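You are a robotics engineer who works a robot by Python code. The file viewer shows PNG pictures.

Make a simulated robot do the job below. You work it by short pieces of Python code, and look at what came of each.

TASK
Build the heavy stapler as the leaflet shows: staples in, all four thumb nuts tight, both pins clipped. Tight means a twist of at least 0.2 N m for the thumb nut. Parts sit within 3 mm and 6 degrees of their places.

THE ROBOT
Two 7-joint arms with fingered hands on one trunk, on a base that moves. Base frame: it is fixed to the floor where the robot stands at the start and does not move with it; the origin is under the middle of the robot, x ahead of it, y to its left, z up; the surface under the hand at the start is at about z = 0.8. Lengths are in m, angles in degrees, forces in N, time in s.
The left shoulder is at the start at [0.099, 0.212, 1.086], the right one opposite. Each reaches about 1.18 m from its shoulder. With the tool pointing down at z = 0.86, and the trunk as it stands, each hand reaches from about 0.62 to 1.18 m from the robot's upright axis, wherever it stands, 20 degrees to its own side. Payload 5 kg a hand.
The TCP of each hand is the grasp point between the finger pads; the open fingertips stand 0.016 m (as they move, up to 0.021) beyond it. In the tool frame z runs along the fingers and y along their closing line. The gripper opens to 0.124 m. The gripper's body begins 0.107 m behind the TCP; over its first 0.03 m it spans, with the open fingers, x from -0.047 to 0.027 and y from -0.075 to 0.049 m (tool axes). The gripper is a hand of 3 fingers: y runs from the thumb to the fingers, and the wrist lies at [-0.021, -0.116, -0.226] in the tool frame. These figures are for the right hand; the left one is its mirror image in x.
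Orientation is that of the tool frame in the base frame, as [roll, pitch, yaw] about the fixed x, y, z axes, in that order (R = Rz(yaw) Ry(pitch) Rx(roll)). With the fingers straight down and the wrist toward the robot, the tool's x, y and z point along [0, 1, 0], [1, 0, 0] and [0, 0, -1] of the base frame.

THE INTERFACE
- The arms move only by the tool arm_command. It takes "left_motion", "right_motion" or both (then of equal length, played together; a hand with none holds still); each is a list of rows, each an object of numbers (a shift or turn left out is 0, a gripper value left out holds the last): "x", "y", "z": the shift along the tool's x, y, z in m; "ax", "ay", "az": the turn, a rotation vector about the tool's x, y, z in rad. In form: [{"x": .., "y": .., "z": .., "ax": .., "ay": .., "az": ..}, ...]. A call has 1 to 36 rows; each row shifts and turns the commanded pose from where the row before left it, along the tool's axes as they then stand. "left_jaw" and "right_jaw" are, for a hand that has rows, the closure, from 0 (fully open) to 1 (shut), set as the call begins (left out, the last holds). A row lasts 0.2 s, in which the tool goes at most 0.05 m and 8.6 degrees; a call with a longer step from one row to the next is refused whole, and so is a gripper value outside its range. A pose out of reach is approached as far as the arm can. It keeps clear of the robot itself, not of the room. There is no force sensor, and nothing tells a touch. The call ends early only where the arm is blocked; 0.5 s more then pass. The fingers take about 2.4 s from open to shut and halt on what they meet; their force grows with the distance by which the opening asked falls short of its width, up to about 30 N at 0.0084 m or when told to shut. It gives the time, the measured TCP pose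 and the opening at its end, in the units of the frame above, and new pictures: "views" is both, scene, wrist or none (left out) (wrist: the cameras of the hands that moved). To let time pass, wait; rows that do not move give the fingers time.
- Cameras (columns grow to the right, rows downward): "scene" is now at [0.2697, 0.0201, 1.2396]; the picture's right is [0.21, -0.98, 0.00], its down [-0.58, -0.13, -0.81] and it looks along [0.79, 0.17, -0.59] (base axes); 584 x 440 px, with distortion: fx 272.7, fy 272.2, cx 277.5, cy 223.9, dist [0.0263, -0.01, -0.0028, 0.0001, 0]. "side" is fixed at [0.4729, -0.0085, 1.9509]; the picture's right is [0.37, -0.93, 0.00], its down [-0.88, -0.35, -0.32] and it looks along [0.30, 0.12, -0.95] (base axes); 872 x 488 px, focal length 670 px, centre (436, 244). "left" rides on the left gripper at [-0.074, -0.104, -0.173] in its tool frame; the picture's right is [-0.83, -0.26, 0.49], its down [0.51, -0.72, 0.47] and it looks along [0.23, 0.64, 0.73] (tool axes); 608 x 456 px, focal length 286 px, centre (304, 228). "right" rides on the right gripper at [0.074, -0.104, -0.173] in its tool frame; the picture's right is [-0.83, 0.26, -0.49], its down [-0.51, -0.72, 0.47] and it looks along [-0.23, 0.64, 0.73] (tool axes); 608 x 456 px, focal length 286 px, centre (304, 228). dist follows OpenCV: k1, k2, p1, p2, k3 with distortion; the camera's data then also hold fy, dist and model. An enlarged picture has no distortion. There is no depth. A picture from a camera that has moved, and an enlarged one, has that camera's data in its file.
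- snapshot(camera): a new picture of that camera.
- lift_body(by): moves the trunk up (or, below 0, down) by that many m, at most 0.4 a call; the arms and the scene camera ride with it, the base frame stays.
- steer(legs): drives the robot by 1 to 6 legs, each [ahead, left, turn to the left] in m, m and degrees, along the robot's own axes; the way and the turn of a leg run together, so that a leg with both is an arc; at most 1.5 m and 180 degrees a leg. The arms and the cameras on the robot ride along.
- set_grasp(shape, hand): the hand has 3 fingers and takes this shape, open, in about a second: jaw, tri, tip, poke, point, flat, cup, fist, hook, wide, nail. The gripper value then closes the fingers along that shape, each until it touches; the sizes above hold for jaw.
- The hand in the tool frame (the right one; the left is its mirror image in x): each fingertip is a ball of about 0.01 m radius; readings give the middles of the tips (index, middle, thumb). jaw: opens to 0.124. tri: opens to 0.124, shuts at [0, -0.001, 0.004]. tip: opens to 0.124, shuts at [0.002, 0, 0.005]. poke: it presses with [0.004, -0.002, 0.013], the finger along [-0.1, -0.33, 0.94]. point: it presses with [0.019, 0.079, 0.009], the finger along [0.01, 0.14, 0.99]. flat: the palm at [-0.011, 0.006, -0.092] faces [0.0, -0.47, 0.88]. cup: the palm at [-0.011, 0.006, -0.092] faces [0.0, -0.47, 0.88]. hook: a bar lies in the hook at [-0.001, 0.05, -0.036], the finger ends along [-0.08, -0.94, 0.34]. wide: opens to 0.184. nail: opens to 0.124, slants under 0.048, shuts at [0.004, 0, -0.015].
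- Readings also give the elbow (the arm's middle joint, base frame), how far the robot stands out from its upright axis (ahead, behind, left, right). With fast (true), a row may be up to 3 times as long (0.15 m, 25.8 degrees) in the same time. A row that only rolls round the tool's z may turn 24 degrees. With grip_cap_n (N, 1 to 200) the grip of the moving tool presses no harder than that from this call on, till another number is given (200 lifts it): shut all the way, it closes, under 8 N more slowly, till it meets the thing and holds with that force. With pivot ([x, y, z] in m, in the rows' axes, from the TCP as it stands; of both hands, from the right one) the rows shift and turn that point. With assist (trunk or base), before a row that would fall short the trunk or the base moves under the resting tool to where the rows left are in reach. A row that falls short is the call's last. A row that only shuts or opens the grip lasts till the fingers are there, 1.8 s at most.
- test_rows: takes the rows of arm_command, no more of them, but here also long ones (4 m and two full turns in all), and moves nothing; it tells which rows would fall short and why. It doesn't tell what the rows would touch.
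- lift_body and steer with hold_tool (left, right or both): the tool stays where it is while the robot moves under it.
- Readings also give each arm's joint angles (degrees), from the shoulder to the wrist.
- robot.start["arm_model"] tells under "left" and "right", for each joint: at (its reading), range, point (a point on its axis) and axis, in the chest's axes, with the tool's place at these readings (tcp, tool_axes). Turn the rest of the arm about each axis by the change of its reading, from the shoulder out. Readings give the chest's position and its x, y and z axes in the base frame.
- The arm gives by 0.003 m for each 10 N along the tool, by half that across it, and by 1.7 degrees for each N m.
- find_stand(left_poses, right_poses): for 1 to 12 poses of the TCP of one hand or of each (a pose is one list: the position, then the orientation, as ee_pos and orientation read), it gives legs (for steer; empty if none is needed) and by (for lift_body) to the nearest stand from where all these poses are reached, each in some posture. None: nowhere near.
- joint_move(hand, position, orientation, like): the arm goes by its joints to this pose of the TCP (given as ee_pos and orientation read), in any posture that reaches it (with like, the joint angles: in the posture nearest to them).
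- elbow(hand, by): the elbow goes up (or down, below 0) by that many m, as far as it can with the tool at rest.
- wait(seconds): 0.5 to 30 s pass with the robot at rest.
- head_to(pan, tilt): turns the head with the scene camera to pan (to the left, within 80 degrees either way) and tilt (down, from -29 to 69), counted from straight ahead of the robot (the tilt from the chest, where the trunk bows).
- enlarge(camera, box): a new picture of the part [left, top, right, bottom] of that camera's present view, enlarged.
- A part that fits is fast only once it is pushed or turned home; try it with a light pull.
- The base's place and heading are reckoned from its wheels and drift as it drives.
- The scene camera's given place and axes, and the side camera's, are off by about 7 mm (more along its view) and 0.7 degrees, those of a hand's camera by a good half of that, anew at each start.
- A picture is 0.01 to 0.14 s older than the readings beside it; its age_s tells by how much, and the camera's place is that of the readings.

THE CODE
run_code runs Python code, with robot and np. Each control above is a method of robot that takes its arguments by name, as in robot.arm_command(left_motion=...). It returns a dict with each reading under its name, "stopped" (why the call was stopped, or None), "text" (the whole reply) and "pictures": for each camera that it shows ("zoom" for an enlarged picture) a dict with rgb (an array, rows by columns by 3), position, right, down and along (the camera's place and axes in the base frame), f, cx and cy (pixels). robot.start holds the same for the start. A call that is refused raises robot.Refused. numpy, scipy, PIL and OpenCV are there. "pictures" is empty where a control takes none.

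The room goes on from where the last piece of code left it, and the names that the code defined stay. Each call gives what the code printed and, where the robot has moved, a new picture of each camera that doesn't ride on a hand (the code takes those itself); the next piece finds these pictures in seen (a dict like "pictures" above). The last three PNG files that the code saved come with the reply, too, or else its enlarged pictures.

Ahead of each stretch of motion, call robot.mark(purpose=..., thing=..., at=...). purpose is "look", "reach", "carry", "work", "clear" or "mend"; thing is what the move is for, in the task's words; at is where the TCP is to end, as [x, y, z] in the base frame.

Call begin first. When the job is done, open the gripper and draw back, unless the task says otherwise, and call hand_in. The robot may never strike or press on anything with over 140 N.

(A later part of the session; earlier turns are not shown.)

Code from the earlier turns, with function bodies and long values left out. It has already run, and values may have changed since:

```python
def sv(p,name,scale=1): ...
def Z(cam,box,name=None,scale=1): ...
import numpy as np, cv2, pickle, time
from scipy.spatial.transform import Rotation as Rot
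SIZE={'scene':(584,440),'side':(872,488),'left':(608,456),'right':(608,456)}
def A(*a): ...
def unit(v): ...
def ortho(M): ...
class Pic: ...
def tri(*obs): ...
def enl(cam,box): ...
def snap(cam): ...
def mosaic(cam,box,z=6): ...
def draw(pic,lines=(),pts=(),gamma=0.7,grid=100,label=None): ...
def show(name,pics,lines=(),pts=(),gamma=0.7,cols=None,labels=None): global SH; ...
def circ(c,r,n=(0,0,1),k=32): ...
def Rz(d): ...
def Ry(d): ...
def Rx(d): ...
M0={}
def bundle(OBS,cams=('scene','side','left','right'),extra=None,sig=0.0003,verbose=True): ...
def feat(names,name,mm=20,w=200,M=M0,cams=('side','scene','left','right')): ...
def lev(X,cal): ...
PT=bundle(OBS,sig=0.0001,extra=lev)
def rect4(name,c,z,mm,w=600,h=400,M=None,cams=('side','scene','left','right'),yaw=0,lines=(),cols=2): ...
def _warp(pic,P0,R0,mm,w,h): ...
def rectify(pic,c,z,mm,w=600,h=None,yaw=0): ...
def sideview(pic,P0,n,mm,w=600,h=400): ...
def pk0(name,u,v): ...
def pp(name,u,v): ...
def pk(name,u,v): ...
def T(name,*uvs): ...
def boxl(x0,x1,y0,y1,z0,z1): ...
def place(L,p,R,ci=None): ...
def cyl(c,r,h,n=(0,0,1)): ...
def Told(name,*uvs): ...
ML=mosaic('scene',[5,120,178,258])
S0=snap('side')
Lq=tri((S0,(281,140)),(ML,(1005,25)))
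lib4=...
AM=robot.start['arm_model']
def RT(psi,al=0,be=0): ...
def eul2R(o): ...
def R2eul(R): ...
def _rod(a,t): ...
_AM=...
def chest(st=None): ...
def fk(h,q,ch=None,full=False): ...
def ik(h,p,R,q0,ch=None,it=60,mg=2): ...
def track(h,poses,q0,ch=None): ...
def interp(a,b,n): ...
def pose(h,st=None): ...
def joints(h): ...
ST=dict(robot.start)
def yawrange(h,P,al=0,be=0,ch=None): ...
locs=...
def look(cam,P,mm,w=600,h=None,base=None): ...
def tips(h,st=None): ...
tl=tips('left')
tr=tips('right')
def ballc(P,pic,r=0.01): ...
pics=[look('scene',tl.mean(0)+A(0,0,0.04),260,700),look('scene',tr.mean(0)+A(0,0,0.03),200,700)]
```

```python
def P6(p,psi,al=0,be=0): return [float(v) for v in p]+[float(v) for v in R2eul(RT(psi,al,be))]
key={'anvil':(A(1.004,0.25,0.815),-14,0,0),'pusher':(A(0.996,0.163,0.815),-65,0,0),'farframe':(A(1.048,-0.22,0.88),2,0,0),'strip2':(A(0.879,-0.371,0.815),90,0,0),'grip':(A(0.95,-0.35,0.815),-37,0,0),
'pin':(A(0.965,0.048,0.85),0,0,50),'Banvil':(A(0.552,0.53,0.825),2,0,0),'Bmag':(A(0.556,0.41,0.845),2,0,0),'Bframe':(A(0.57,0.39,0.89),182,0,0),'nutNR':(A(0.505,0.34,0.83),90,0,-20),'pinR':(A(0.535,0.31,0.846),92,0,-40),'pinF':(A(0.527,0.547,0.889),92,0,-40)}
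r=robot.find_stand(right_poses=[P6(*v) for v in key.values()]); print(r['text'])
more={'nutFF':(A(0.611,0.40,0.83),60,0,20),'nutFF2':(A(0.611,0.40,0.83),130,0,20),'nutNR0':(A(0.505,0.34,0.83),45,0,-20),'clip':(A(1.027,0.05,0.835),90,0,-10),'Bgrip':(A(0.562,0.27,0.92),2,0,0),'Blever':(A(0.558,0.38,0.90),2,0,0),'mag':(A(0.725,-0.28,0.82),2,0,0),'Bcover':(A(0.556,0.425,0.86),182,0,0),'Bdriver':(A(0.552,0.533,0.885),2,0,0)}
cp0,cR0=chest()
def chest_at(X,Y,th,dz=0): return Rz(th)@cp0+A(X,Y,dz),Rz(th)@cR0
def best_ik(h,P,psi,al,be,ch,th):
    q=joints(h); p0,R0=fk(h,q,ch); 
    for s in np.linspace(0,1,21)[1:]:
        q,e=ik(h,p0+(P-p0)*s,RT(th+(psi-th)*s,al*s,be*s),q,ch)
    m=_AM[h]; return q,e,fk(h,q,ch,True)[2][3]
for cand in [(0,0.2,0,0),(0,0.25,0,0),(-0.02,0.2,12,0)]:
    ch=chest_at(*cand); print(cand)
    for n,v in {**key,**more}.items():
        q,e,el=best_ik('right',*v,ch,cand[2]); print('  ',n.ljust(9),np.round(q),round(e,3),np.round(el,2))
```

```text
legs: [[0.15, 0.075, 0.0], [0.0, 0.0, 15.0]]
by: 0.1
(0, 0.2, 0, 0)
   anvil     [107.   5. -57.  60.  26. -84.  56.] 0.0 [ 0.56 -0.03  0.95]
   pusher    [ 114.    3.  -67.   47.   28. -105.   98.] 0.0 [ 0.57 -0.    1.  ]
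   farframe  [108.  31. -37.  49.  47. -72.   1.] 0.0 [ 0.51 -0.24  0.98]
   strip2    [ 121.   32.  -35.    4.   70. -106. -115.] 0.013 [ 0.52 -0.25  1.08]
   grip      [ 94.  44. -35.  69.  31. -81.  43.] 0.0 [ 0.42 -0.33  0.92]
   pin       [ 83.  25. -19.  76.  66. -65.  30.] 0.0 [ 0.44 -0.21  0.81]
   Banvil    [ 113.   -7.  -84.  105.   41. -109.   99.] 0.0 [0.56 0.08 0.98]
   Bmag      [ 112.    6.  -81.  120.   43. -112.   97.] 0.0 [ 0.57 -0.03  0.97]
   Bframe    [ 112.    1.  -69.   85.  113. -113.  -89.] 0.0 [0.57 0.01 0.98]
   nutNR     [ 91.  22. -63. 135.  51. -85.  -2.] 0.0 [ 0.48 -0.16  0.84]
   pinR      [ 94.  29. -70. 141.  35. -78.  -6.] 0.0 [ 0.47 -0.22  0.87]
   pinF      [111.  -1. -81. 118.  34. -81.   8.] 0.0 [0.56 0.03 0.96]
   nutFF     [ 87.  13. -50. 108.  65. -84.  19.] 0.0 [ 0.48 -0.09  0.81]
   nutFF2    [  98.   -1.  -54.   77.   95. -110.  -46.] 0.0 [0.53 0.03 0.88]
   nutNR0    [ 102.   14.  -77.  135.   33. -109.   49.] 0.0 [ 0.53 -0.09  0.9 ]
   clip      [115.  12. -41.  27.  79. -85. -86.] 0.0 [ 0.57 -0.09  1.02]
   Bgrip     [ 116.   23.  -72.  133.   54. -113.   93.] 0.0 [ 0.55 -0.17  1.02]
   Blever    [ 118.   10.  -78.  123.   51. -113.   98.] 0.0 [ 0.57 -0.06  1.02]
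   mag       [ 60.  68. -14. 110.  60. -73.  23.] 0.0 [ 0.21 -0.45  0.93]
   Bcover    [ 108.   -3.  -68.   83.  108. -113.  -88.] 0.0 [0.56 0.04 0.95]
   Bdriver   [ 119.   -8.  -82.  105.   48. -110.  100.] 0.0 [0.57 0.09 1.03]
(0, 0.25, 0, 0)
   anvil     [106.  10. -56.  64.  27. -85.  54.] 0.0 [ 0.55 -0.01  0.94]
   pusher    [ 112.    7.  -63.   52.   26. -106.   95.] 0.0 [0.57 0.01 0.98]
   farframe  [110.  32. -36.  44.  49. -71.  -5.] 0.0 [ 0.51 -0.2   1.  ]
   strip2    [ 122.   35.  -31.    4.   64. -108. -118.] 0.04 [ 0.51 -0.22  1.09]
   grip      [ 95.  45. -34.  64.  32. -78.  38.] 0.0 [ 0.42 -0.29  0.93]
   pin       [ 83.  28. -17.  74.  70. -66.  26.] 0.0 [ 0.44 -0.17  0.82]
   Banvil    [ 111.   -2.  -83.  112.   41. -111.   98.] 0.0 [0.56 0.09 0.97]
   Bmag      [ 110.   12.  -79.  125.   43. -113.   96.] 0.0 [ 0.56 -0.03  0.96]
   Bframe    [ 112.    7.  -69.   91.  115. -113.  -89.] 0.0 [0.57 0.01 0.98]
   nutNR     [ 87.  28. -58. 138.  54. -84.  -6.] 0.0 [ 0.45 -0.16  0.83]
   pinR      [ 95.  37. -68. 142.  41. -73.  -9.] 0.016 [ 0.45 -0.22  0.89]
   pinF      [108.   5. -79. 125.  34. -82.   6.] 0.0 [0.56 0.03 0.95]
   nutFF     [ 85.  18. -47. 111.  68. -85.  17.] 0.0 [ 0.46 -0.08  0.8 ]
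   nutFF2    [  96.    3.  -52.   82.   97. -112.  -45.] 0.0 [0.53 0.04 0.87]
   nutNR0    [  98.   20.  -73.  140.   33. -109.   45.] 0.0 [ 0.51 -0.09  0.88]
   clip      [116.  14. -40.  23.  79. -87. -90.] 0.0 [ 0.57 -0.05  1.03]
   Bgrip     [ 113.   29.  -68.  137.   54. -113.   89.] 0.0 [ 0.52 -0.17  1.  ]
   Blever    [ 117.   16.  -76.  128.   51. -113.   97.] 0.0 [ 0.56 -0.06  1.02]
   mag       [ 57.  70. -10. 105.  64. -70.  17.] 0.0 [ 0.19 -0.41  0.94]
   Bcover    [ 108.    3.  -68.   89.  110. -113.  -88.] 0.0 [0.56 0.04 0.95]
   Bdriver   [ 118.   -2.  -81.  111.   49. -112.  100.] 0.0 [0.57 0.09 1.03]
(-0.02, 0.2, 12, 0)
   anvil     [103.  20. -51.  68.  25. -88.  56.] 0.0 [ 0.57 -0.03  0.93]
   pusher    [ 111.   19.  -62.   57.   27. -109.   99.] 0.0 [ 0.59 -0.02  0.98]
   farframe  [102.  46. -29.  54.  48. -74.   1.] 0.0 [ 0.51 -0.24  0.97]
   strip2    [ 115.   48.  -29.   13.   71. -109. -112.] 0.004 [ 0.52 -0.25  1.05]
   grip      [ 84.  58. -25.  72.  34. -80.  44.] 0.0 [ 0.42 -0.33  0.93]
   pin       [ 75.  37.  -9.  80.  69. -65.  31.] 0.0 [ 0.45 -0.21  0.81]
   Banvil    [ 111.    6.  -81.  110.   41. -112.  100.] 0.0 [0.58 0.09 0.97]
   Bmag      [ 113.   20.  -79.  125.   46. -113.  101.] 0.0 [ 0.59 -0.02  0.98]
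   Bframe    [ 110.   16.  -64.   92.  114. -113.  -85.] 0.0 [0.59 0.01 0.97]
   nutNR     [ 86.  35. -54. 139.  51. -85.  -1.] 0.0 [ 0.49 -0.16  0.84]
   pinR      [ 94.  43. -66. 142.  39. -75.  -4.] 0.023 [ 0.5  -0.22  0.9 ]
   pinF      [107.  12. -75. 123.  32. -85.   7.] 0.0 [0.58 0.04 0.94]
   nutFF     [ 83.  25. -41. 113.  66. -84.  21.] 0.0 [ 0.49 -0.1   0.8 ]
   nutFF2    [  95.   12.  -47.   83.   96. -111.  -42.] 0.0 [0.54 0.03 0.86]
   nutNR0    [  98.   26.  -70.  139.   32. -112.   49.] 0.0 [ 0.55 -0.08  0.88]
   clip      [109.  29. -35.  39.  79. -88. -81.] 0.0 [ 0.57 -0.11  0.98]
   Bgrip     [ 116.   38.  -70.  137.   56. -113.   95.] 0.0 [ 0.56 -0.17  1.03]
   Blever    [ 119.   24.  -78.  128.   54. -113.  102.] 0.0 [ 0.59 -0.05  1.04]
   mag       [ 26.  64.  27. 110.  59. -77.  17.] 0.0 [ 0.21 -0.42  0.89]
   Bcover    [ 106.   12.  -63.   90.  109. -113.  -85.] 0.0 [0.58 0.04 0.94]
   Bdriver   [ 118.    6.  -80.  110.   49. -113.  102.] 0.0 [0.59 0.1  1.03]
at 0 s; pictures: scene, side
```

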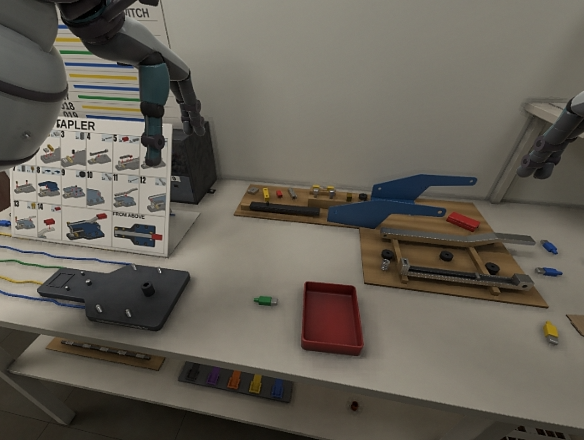

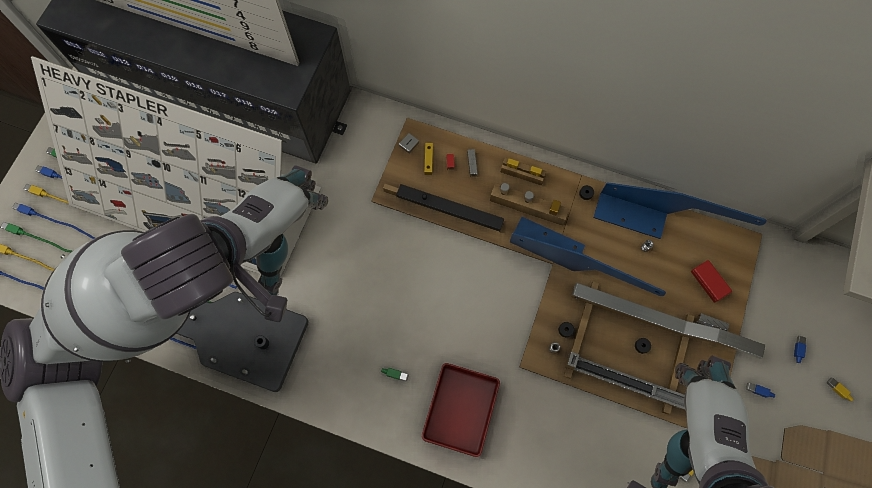

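```python
def upd(r):
    for k,v in r.items():
        if k not in ('pictures','text'): ST[k]=v
    if r.get('stopped'): print('STOPPED:',r['stopped'])
    return r
robot.mark(purpose='reach',thing='stand for the stapler',at=[0.636,-0.276,1.17])
r=upd(robot.lift_body(by=0.1)); print(r['text'])
robot.mark(purpose='look',thing='floor to the left of the robot',at=[0.636,-0.276,1.17])
r=upd(robot.head_to(pan=60,tilt=50)); print(r['text'][-300:])
```

```text
t: 1.8
left_ee_pos: [0.6752, 0.2767, 1.183]
left_orientation: [-179.7, 0.0, 90.1]
left_gripper_width: 0.1235
left_shape: jaw
left_fingertips: [[-0.0094, 0.0712, 0.004], [0.0159, 0.0704, 0.0054], [0.0001, -0.0722, 0.002]]
left_joint angles: [98.4, 47.0, -26.5, 117.9, 60.9, -115.3, 42.5]
left_elbow: [0.4061, 0.5498, 1.0789]
right_ee_pos: [0.6375, -0.2758, 1.1666]
right_orientation: [-179.6, 0.0, 90.0]
right_gripper_width: 0.1239
right_shape: jaw
right_fingertips: [[0.0086, 0.0717, 0.0037], [-0.016, 0.0716, 0.0051], [-0.0005, -0.0718, 0.0017]]
right_joint angles: [95.7, 50.1, -25.1, 124.2, 64.1, -115.3, 46.5]
right_elbow: [0.383, -0.5683, 1.0733]
trunk travel left (down, up): [-0.375, 0.188]
robot x, y, heading: [0.0006, -0.0002, 0.1]
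stands out: [0.771, 0.278, 0.648, 0.666]
chest position: [0.0659, -0.0, 1.191]
chest axes: [[0.8548, 0.0, -0.519], [0.0, 1.0, -0.0001], [0.519, 0.0, 0.8548]]
head pan, tilt: [12.3, 36.1]
0.383, -0.5683, 1.0733]
trunk travel left (down, up): [-0.375, 0.188]
robot x, y, heading: [0.0006, -0.0002, 0.1]
stands out: [0.771, 0.278, 0.648, 0.666]
chest position: [0.065, 0.0001, 1.1918]
chest axes: [[0.8551, 0.0, -0.5185], [0.0, 1.0, 0.0], [0.5185, 0.0, 0.8551]]
head pan, tilt: [59.9, 50.0]
at 3 s; pictures: scene, side
```

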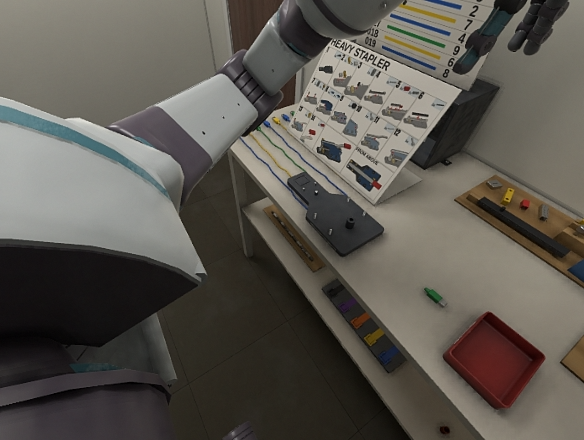

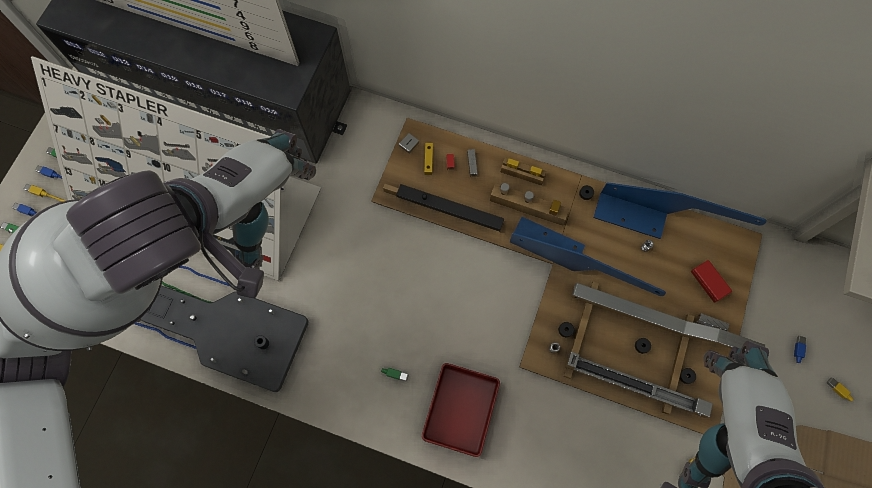

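```python
ML2=mosaic('scene',[285,35,470,210])
M1={'side':mosaic('side',[125,280,320,400]),'scene':mosaic('scene',[280,165,390,262])}
M1['leafside']=mosaic('side',[25,55,290,285])
# leaflet plane
Lbr=A(0.6739,0.3652,0.7968); Ltr=A(0.8235,0.3697,1.058); Lbl=A(0.6597,0.7851,0.7968)
lx=unit(Lbr-Lbl); ly=unit((Lbr-Ltr)-lx*np.dot(Lbr-Ltr,lx)); LR=np.array([lx,ly,np.cross(lx,ly)]).T; Lc=(Lbl+Ltr)/2
show('a',_warp(ML2,Lc,LR,430,1400,1000),gamma=0.8)
show('b',[rectify(M1[k],A(0.554,0.49),0.8108,140,700,450,yaw=2.03) for k in ('side','scene')])
cp0,cR0=chest()
for cand in [(0.04,0.2,0,0),(0.04,0.17,10,0),(0.05,0.22,5,0)]:
    ch=chest_at(*cand); print(cand)
    for n,v in {**key,**more}.items():
        q,e,el=best_ik('right',*v,ch,cand[2]); print('  ',n.ljust(9),np.round(q),round(e,3),np.round(el,2))
```

```text
(0.04, 0.2, 0, 0)
   anvil     [ 95.   6. -58.  63.  21. -81.  59.] 0.0 [ 0.56 -0.04  0.98]
   pusher    [  99.    3.  -62.   51.   20. -104.   99.] 0.0 [ 0.57 -0.01  1.02]
   farframe  [ 94.  34. -36.  56.  47. -68.   4.] 0.0 [ 0.5  -0.26  1.02]
   strip2    [ 105.   35.  -36.   12.   77. -102. -114.] 0.0 [ 0.52 -0.27  1.1 ]
   grip      [ 80.  45. -34.  71.  29. -75.  46.] 0.0 [ 0.41 -0.33  0.97]
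   pin       [ 71.  25. -19.  77.  67. -59.  26.] 0.0 [ 0.43 -0.21  0.87]
   Banvil    [  97.   -7.  -89.  105.   31. -108.   98.] 0.0 [0.55 0.08 0.99]
   Bmag      [  96.    7.  -85.  120.   30. -112.   96.] 0.0 [ 0.56 -0.03  0.98]
   Bframe    [  97.    2.  -68.   89.  103. -113.  -90.] 0.0 [0.56 0.01 0.99]
   nutNR     [ 77.  25. -69. 135.  40. -78.  -4.] 0.0 [ 0.45 -0.18  0.88]
   pinR      [ 85.  33. -82. 140.  21. -70.  -3.] 0.0 [ 0.47 -0.24  0.94]
   pinF      [ 98.   0. -89. 119.  23. -78.  10.] 0.0 [0.56 0.02 1.  ]
   nutFF     [ 74.  15. -53. 108.  60. -78.  16.] 0.0 [ 0.46 -0.11  0.85]
   nutFF2    [  86.    1.  -58.   78.   91. -106.  -50.] 0.0 [0.53 0.01 0.92]
   nutNR0    [  86.   15.  -84.  134.   19. -106.   46.] 0.0 [ 0.51 -0.1   0.91]
   clip      [100.  15. -42.  36.  79. -81. -85.] 0.0 [ 0.57 -0.12  1.04]
   Bgrip     [ 100.   23.  -77.  136.   40. -113.   93.] 0.0 [ 0.55 -0.17  1.03]
   Blever    [ 103.   10.  -83.  125.   39. -113.   98.] 0.0 [ 0.58 -0.06  1.03]
   mag       [ 43.  68. -14. 110.  55. -62.  25.] 0.0 [ 0.19 -0.45  1.01]
   Bcover    [  93.   -2.  -68.   86.   98. -113.  -90.] 0.0 [0.55 0.04 0.97]
   Bdriver   [ 105.   -8.  -87.  106.   39. -110.  101.] 0.0 [0.57 0.09 1.05]
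(0.04, 0.17, 10, 0)
   anvil     [ 91.  17. -54.  70.  21. -85.  62.] 0.0 [ 0.59 -0.06  0.97]
   pusher    [  97.   15.  -60.   60.   23. -108.  104.] 0.0 [ 0.6  -0.04  1.01]
   farframe  [ 85.  46. -30.  66.  47. -70.  10.] 0.0 [ 0.51 -0.3   1.  ]
   strip2    [  84.   52.  -23.   41.   85. -104. -100.] 0.0 [ 0.48 -0.34  1.02]
   grip      [ 68.  57. -25.  80.  32. -77.  53.] 0.0 [ 0.41 -0.38  0.98]
   pin       [ 62.  34. -12.  85.  67. -58.  31.] 0.0 [ 0.44 -0.24  0.86]
   Banvil    [  98.   -0.  -87.  106.   31. -111.  102.] 0.0 [0.58 0.09 0.99]
   Bmag      [  98.   13.  -85.  122.   34. -113.  103.] 0.0 [ 0.6  -0.02  1.  ]
   Bframe    [  94.    9.  -63.   92.  102. -113.  -85.] 0.0 [0.59 0.01 0.97]
   nutNR     [ 75.  31. -66. 137.  36. -80.   1.] 0.0 [ 0.5  -0.18  0.88]
   pinR      [ 90.  38. -86. 142.  17. -73.   8.] 0.006 [ 0.54 -0.23  0.97]
   pinF      [ 98.   6. -86. 120.  22. -82.  13.] 0.0 [0.59 0.04 0.99]
   nutFF     [ 71.  22. -49. 112.  58. -77.  20.] 0.0 [ 0.49 -0.12  0.85]
   nutFF2    [  84.    9.  -53.   83.   90. -104.  -46.] 0.0 [0.55 0.   0.91]
   nutNR0    [  85.   20.  -81.  136.   18. -110.   50.] 0.0 [ 0.55 -0.09  0.91]
   clip      [ 93.  29. -37.  51.  79. -81. -76.] 0.0 [ 0.58 -0.16  1.  ]
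   Bgrip     [ 105.   31.  -80.  138.   44. -113.  102.] 0.0 [ 0.6  -0.16  1.07]
   Blever    [ 106.   17.  -85.  127.   43. -113.  107.] 0.0 [ 0.62 -0.05  1.06]
   mag       [ 12.  64.  21. 116.  53. -66.  25.] 0.0 [ 0.2  -0.46  0.99]
   Bcover    [  90.    5.  -63.   89.   96. -113.  -86.] 0.0 [0.57 0.04 0.95]
   Bdriver   [ 105.   -1.  -86.  107.   40. -112.  105.] 0.0 [0.6  0.1  1.05]
(0.05, 0.22, 5, 0)
   anvil     [ 91.  16. -55.  72.  21. -84.  60.] 0.0 [ 0.57 -0.05  0.96]
   pusher    [  96.   13.  -59.   62.   20. -108.  101.] 0.0 [ 0.59 -0.03  1.  ]
   farframe  [ 88.  42. -32.  61.  49. -69.   4.] 0.0 [ 0.5  -0.26  1.01]
   strip2    [  97.   45.  -30.   25.   80. -105. -110.] 0.0 [ 0.51 -0.28  1.06]
   grip      [ 73.  53. -28.  75.  32. -75.  47.] 0.0 [ 0.41 -0.33  0.98]
   pin       [ 65.  32. -14.  82.  70. -59.  26.] 0.0 [ 0.43 -0.21  0.86]
   Banvil    [  97.   -0.  -88.  111.   31. -111.  102.] 0.0 [0.58 0.09 0.99]
   Bmag      [  97.   14.  -86.  126.   32. -113.  101.] 0.0 [ 0.59 -0.03  0.99]
   Bframe    [  94.   10.  -65.   96.  103. -113.  -86.] 0.0 [0.58 0.01 0.98]
   nutNR     [ 74.  33. -67. 140.  39. -78.  -2.] 0.0 [ 0.47 -0.19  0.88]
   pinR      [ 92.  40. -88. 142.  20. -67.   5.] 0.021 [ 0.51 -0.23  0.99]
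   pinF      [ 97.   7. -87. 124.  22. -82.  11.] 0.0 [0.59 0.03 0.98]
   nutFF     [ 71.  22. -49. 114.  60. -78.  17.] 0.0 [ 0.47 -0.11  0.85]
   nutFF2    [  83.    8.  -55.   86.   91. -106.  -46.] 0.0 [0.54 0.01 0.91]
   nutNR0    [  95.   22.  -91.  139.   23. -104.   59.] 0.0 [ 0.57 -0.1   0.98]
   clip      [ 95.  26. -38.  48.  80. -83. -81.] 0.0 [ 0.57 -0.13  1.01]
   Bgrip     [ 101.   32.  -77.  141.   42. -113.   97.] 0.0 [ 0.57 -0.17  1.04]
   Blever    [ 105.   17.  -85.  131.   42. -113.  104.] 0.0 [ 0.61 -0.05  1.05]
   mag       [ 17.  70.  12. 112.  58. -60.  23.] 0.0 [ 0.19 -0.43  1.02]
   Bcover    [  91.    5.  -65.   93.   98. -113.  -86.] 0.0 [0.57 0.04 0.95]
   Bdriver   [ 105.   -1.  -87.  112.   40. -112.  105.] 0.0 [0.6  0.1  1.05]
at 3 s; pictures: a.png, b.png
```

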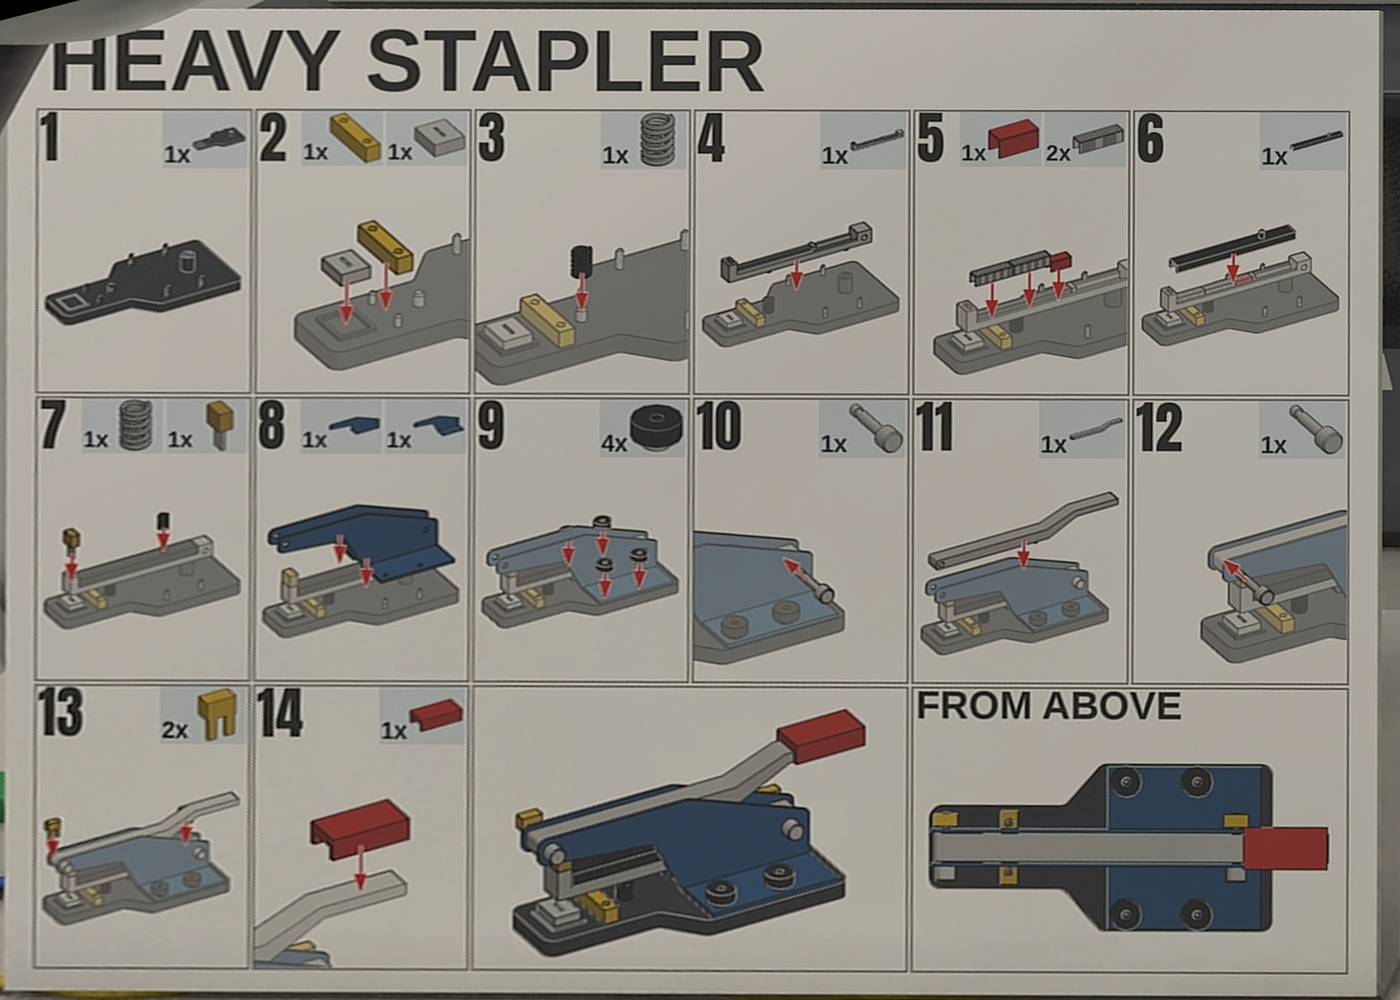

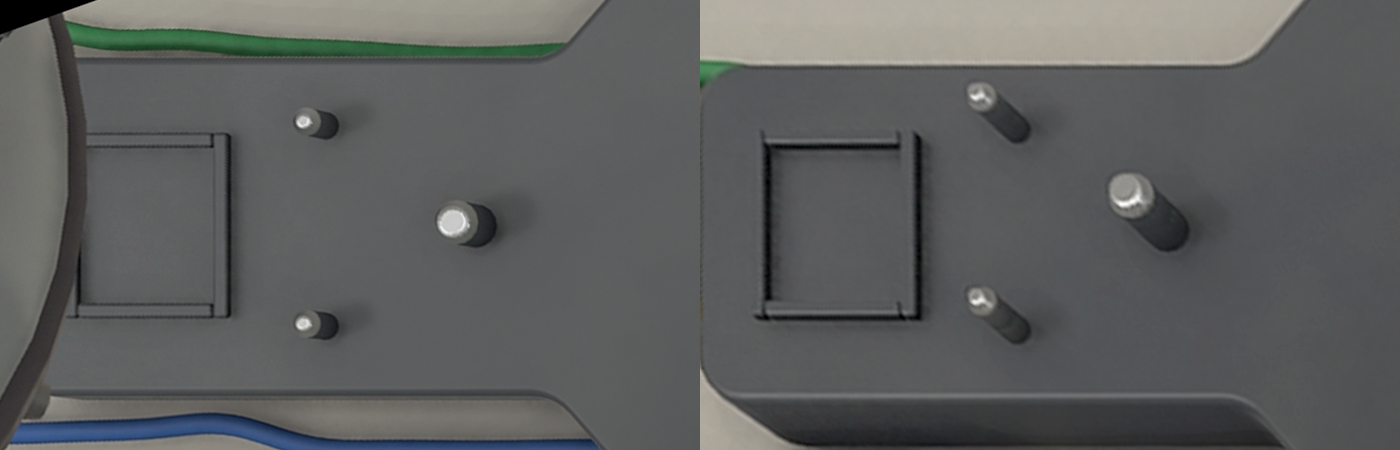

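```python
def leaf(u,v,wpx,w=700,h=500,M=None):
    return _warp(M or ML2,Lc+lx*(u-700)*0.43/1400+ly*(v-500)*0.43/1400,LR,wpx*430/1400,w,h)
show('a',[leaf(800,285,225),leaf(1025,305,225),leaf(1240,285,225),leaf(142,560,225)],cols=2,gamma=0.6)
show('b',[leaf(800,285,225,M=M1['leafside']),leaf(1025,305,225,M=M1['leafside']),leaf(1240,285,225,M=M1['leafside']),leaf(1020,570,225,M=M1['leafside'])],cols=2,gamma=0.6)
show('c',[leaf(1130,848,440,1400,600),leaf(690,830,440,1400,860)],cols=1,gamma=0.6)
```

```text
at 3 s; pictures: a.png, b.png, c.png
```

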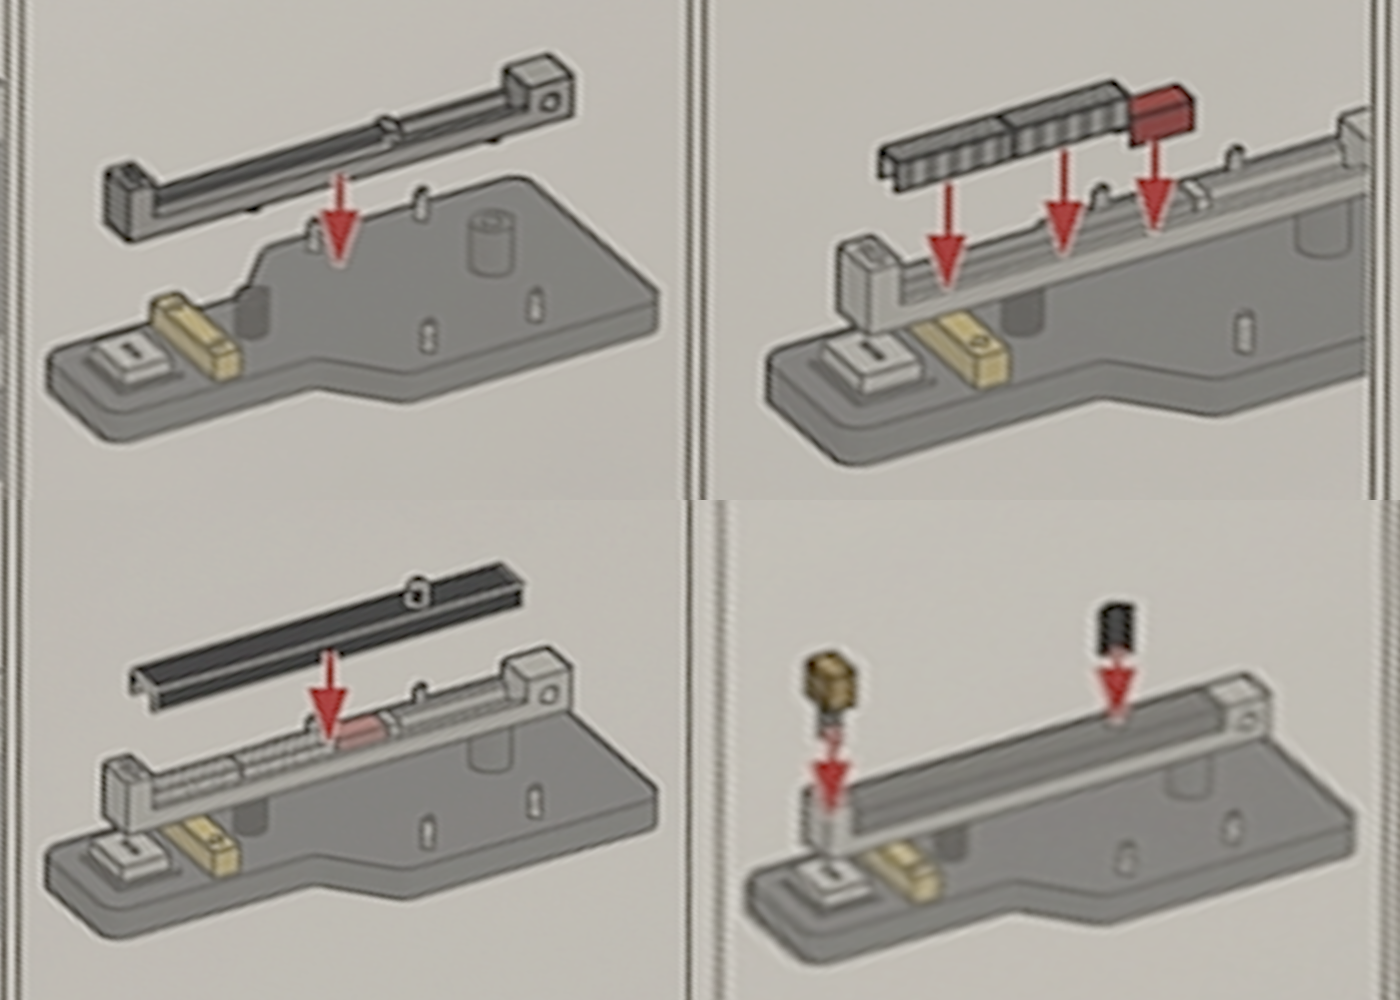

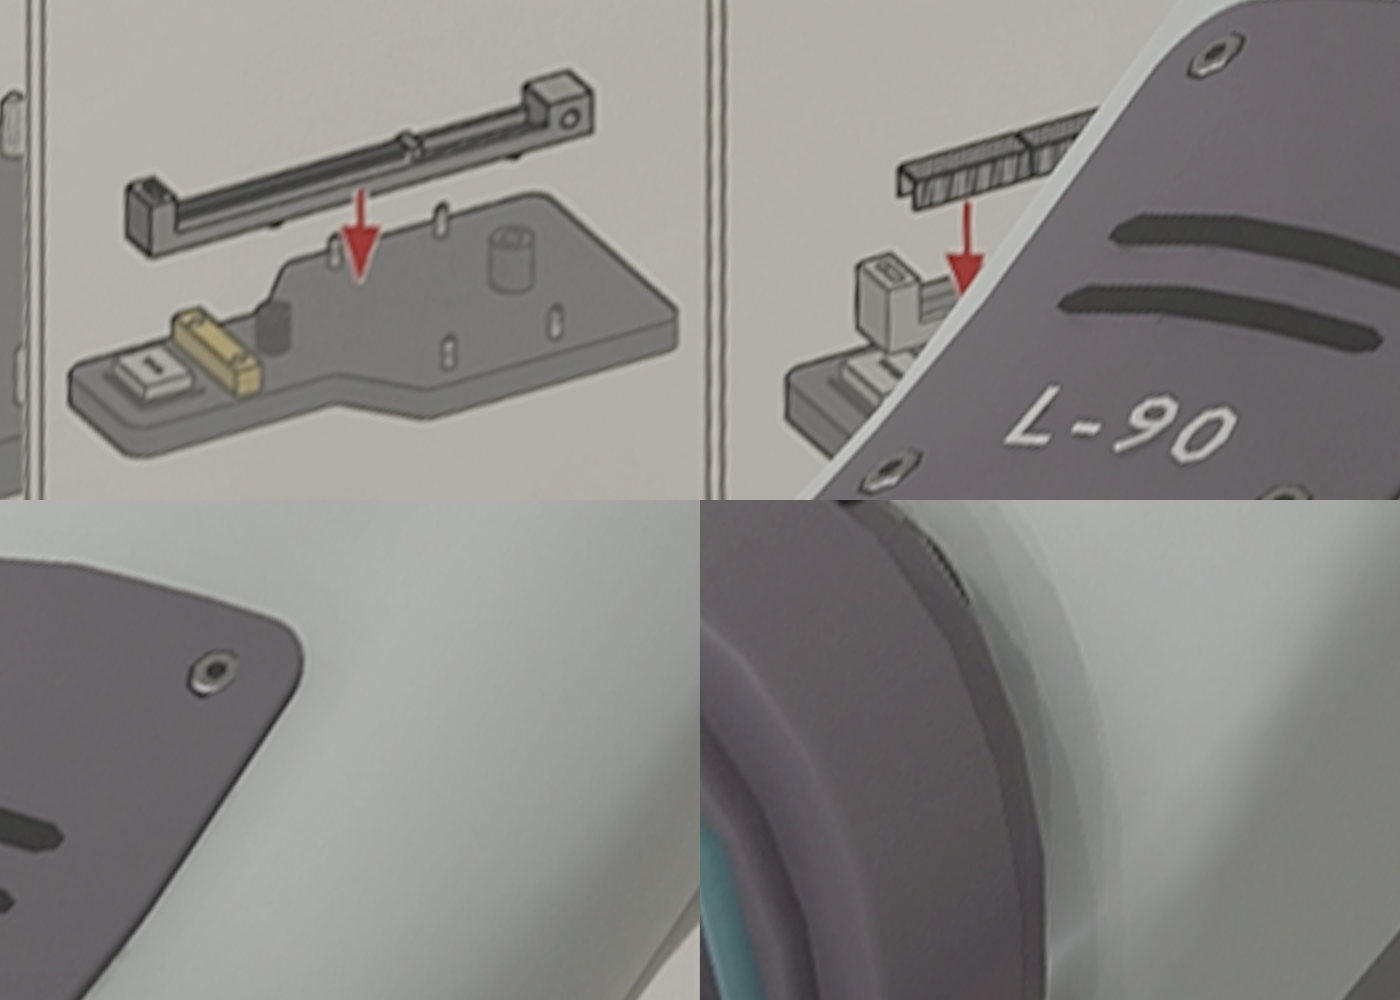

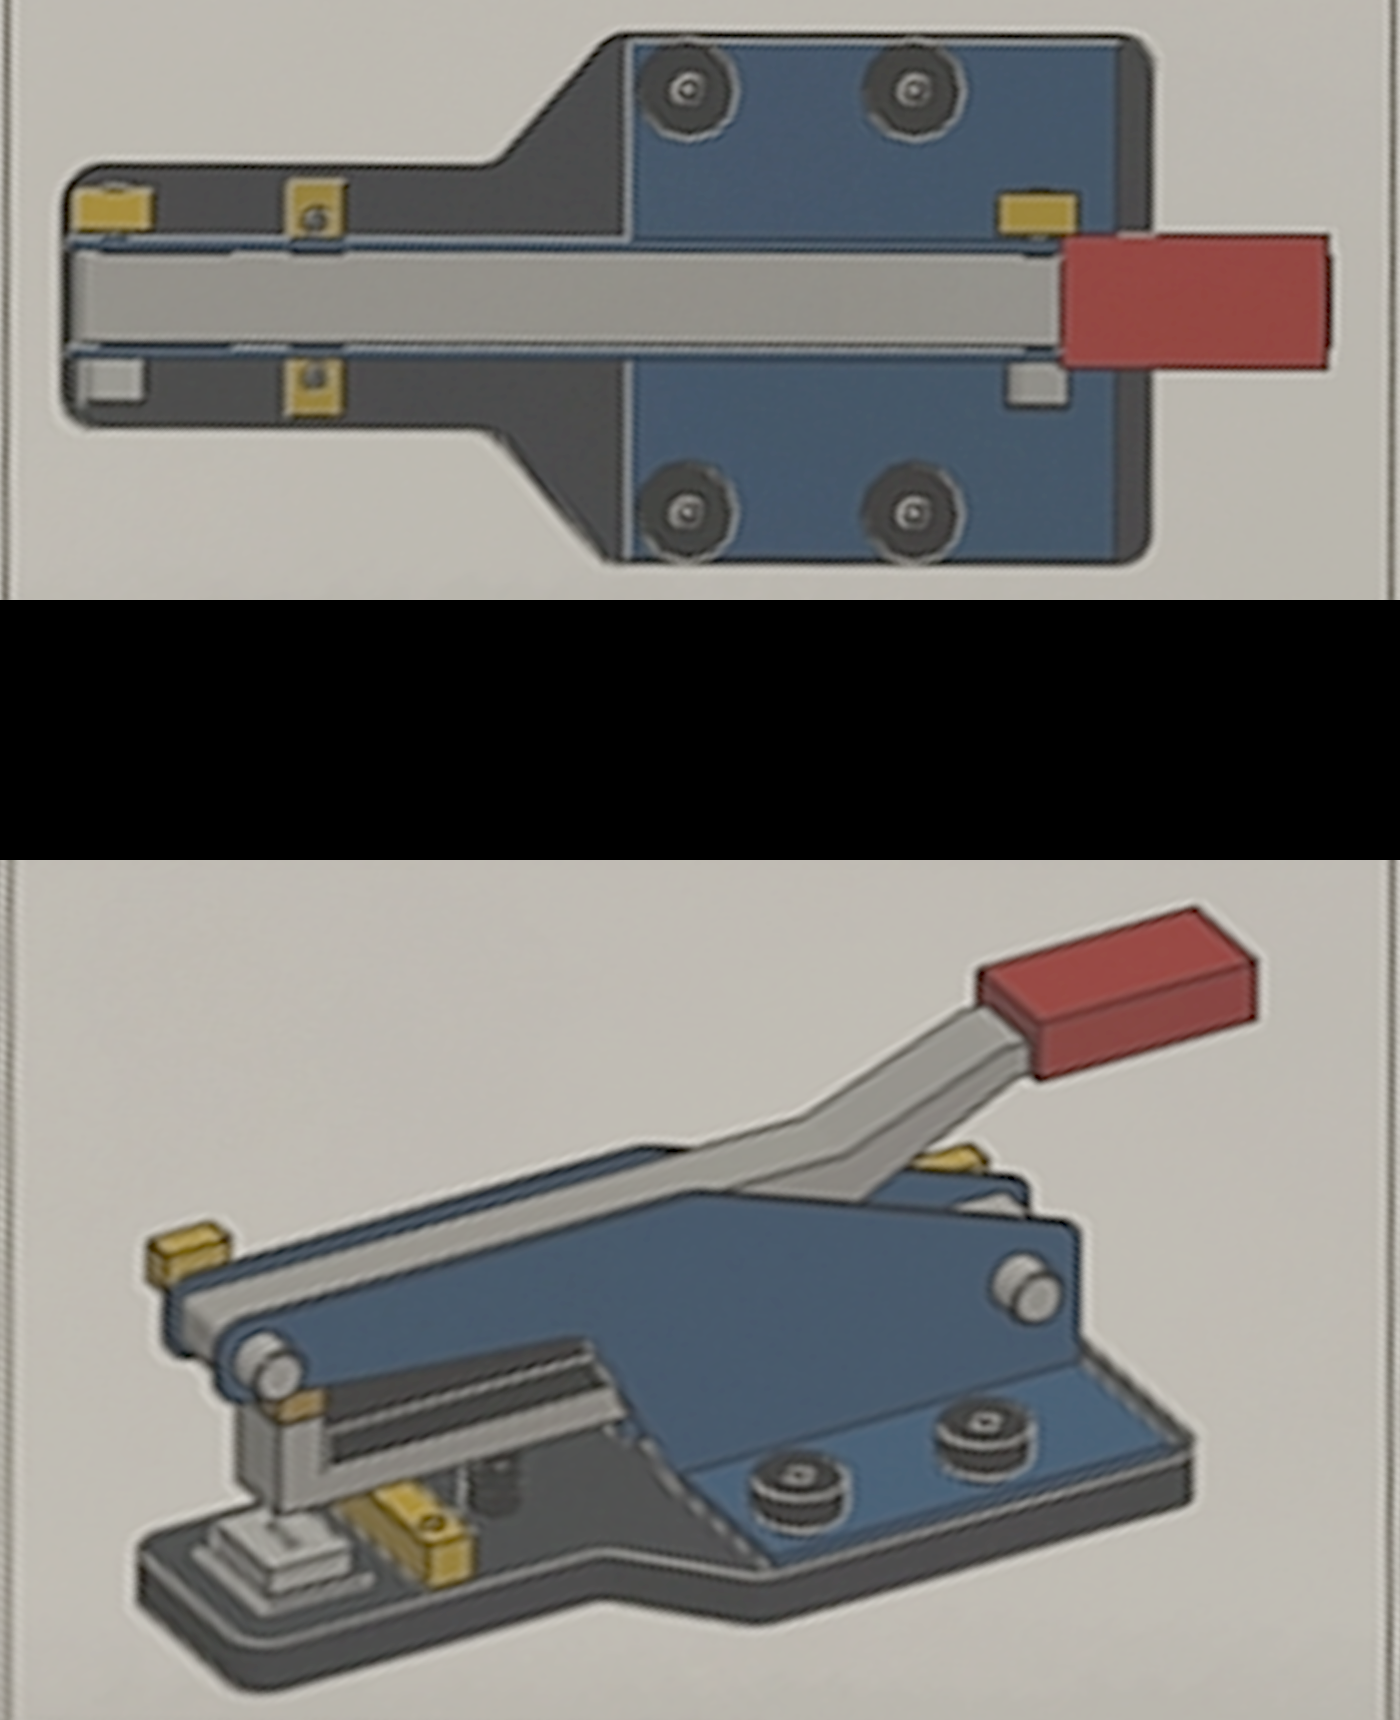

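```python
show('a',[M1['side'].around(A(0.553,0.515,0.815),80,700,600),M0['scene'].around(A(0.553,0.515,0.815),80,700,600)])
Bo=A(0.5547,0.4648,0.8108); Byaw=2.03
def BP(a,f,h): return Bo+Rz(Byaw)@A(a,f,h)*1e-3
def toB(P): return (np.asarray(P)-Bo)@Rz(Byaw)*1e3
for n in ['studFF','studFR','studNF','studNR','post','sprpin']: print(n,toB(PT[n]))
base_l=[circ(A(sa*54,f,15.8),2.2) for sa in(-1,1) for f in (-65,-123)]+[circ(A(sa*54,f,0),3) for sa in(-1,1) for f in (-65,-123)]+[circ(A(0,-130,24),5),circ(A(0,-130,24),10),circ(A(0,0,11),3),circ(A(0,0,0),4.5)]+[circ(A(sa*20,30,0),3) for sa in(-1,1)]+[circ(A(sa*20,30,10),1.5) for sa in(-1,1)]+boxl(-15.5,15.5,51.5,78.5,2,2)[:1]+boxl(-18.5,18.5,48.5,81.5,2,2)[:1]
show('b',[M1['side'].around(A(0.553,0.5,0.815),100,700,600),M0['scene'].around(A(0.553,0.5,0.815),100,700,600)],lines=place(base_l,Bo,Byaw))
show('c',[M1['side'].around(A(0.558,0.37,0.815),150,700,700),M0['scene'].around(A(0.558,0.37,0.815),150,700,700)],lines=place(base_l,Bo,Byaw))
```

```text
studFF [ 54.3255 -64.9266  15.9507]
studFR [  54.4235 -122.9211   15.6971]
studNF [-54.1382 -64.6394  15.9751]
studNR [ -53.6201 -122.5215   15.2715]
post [  -0.0155 -130.0387   24.1637]
sprpin [-0.0496 -0.0403 11.0916]
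at 3 s; pictures: a.png, b.png, c.png
```

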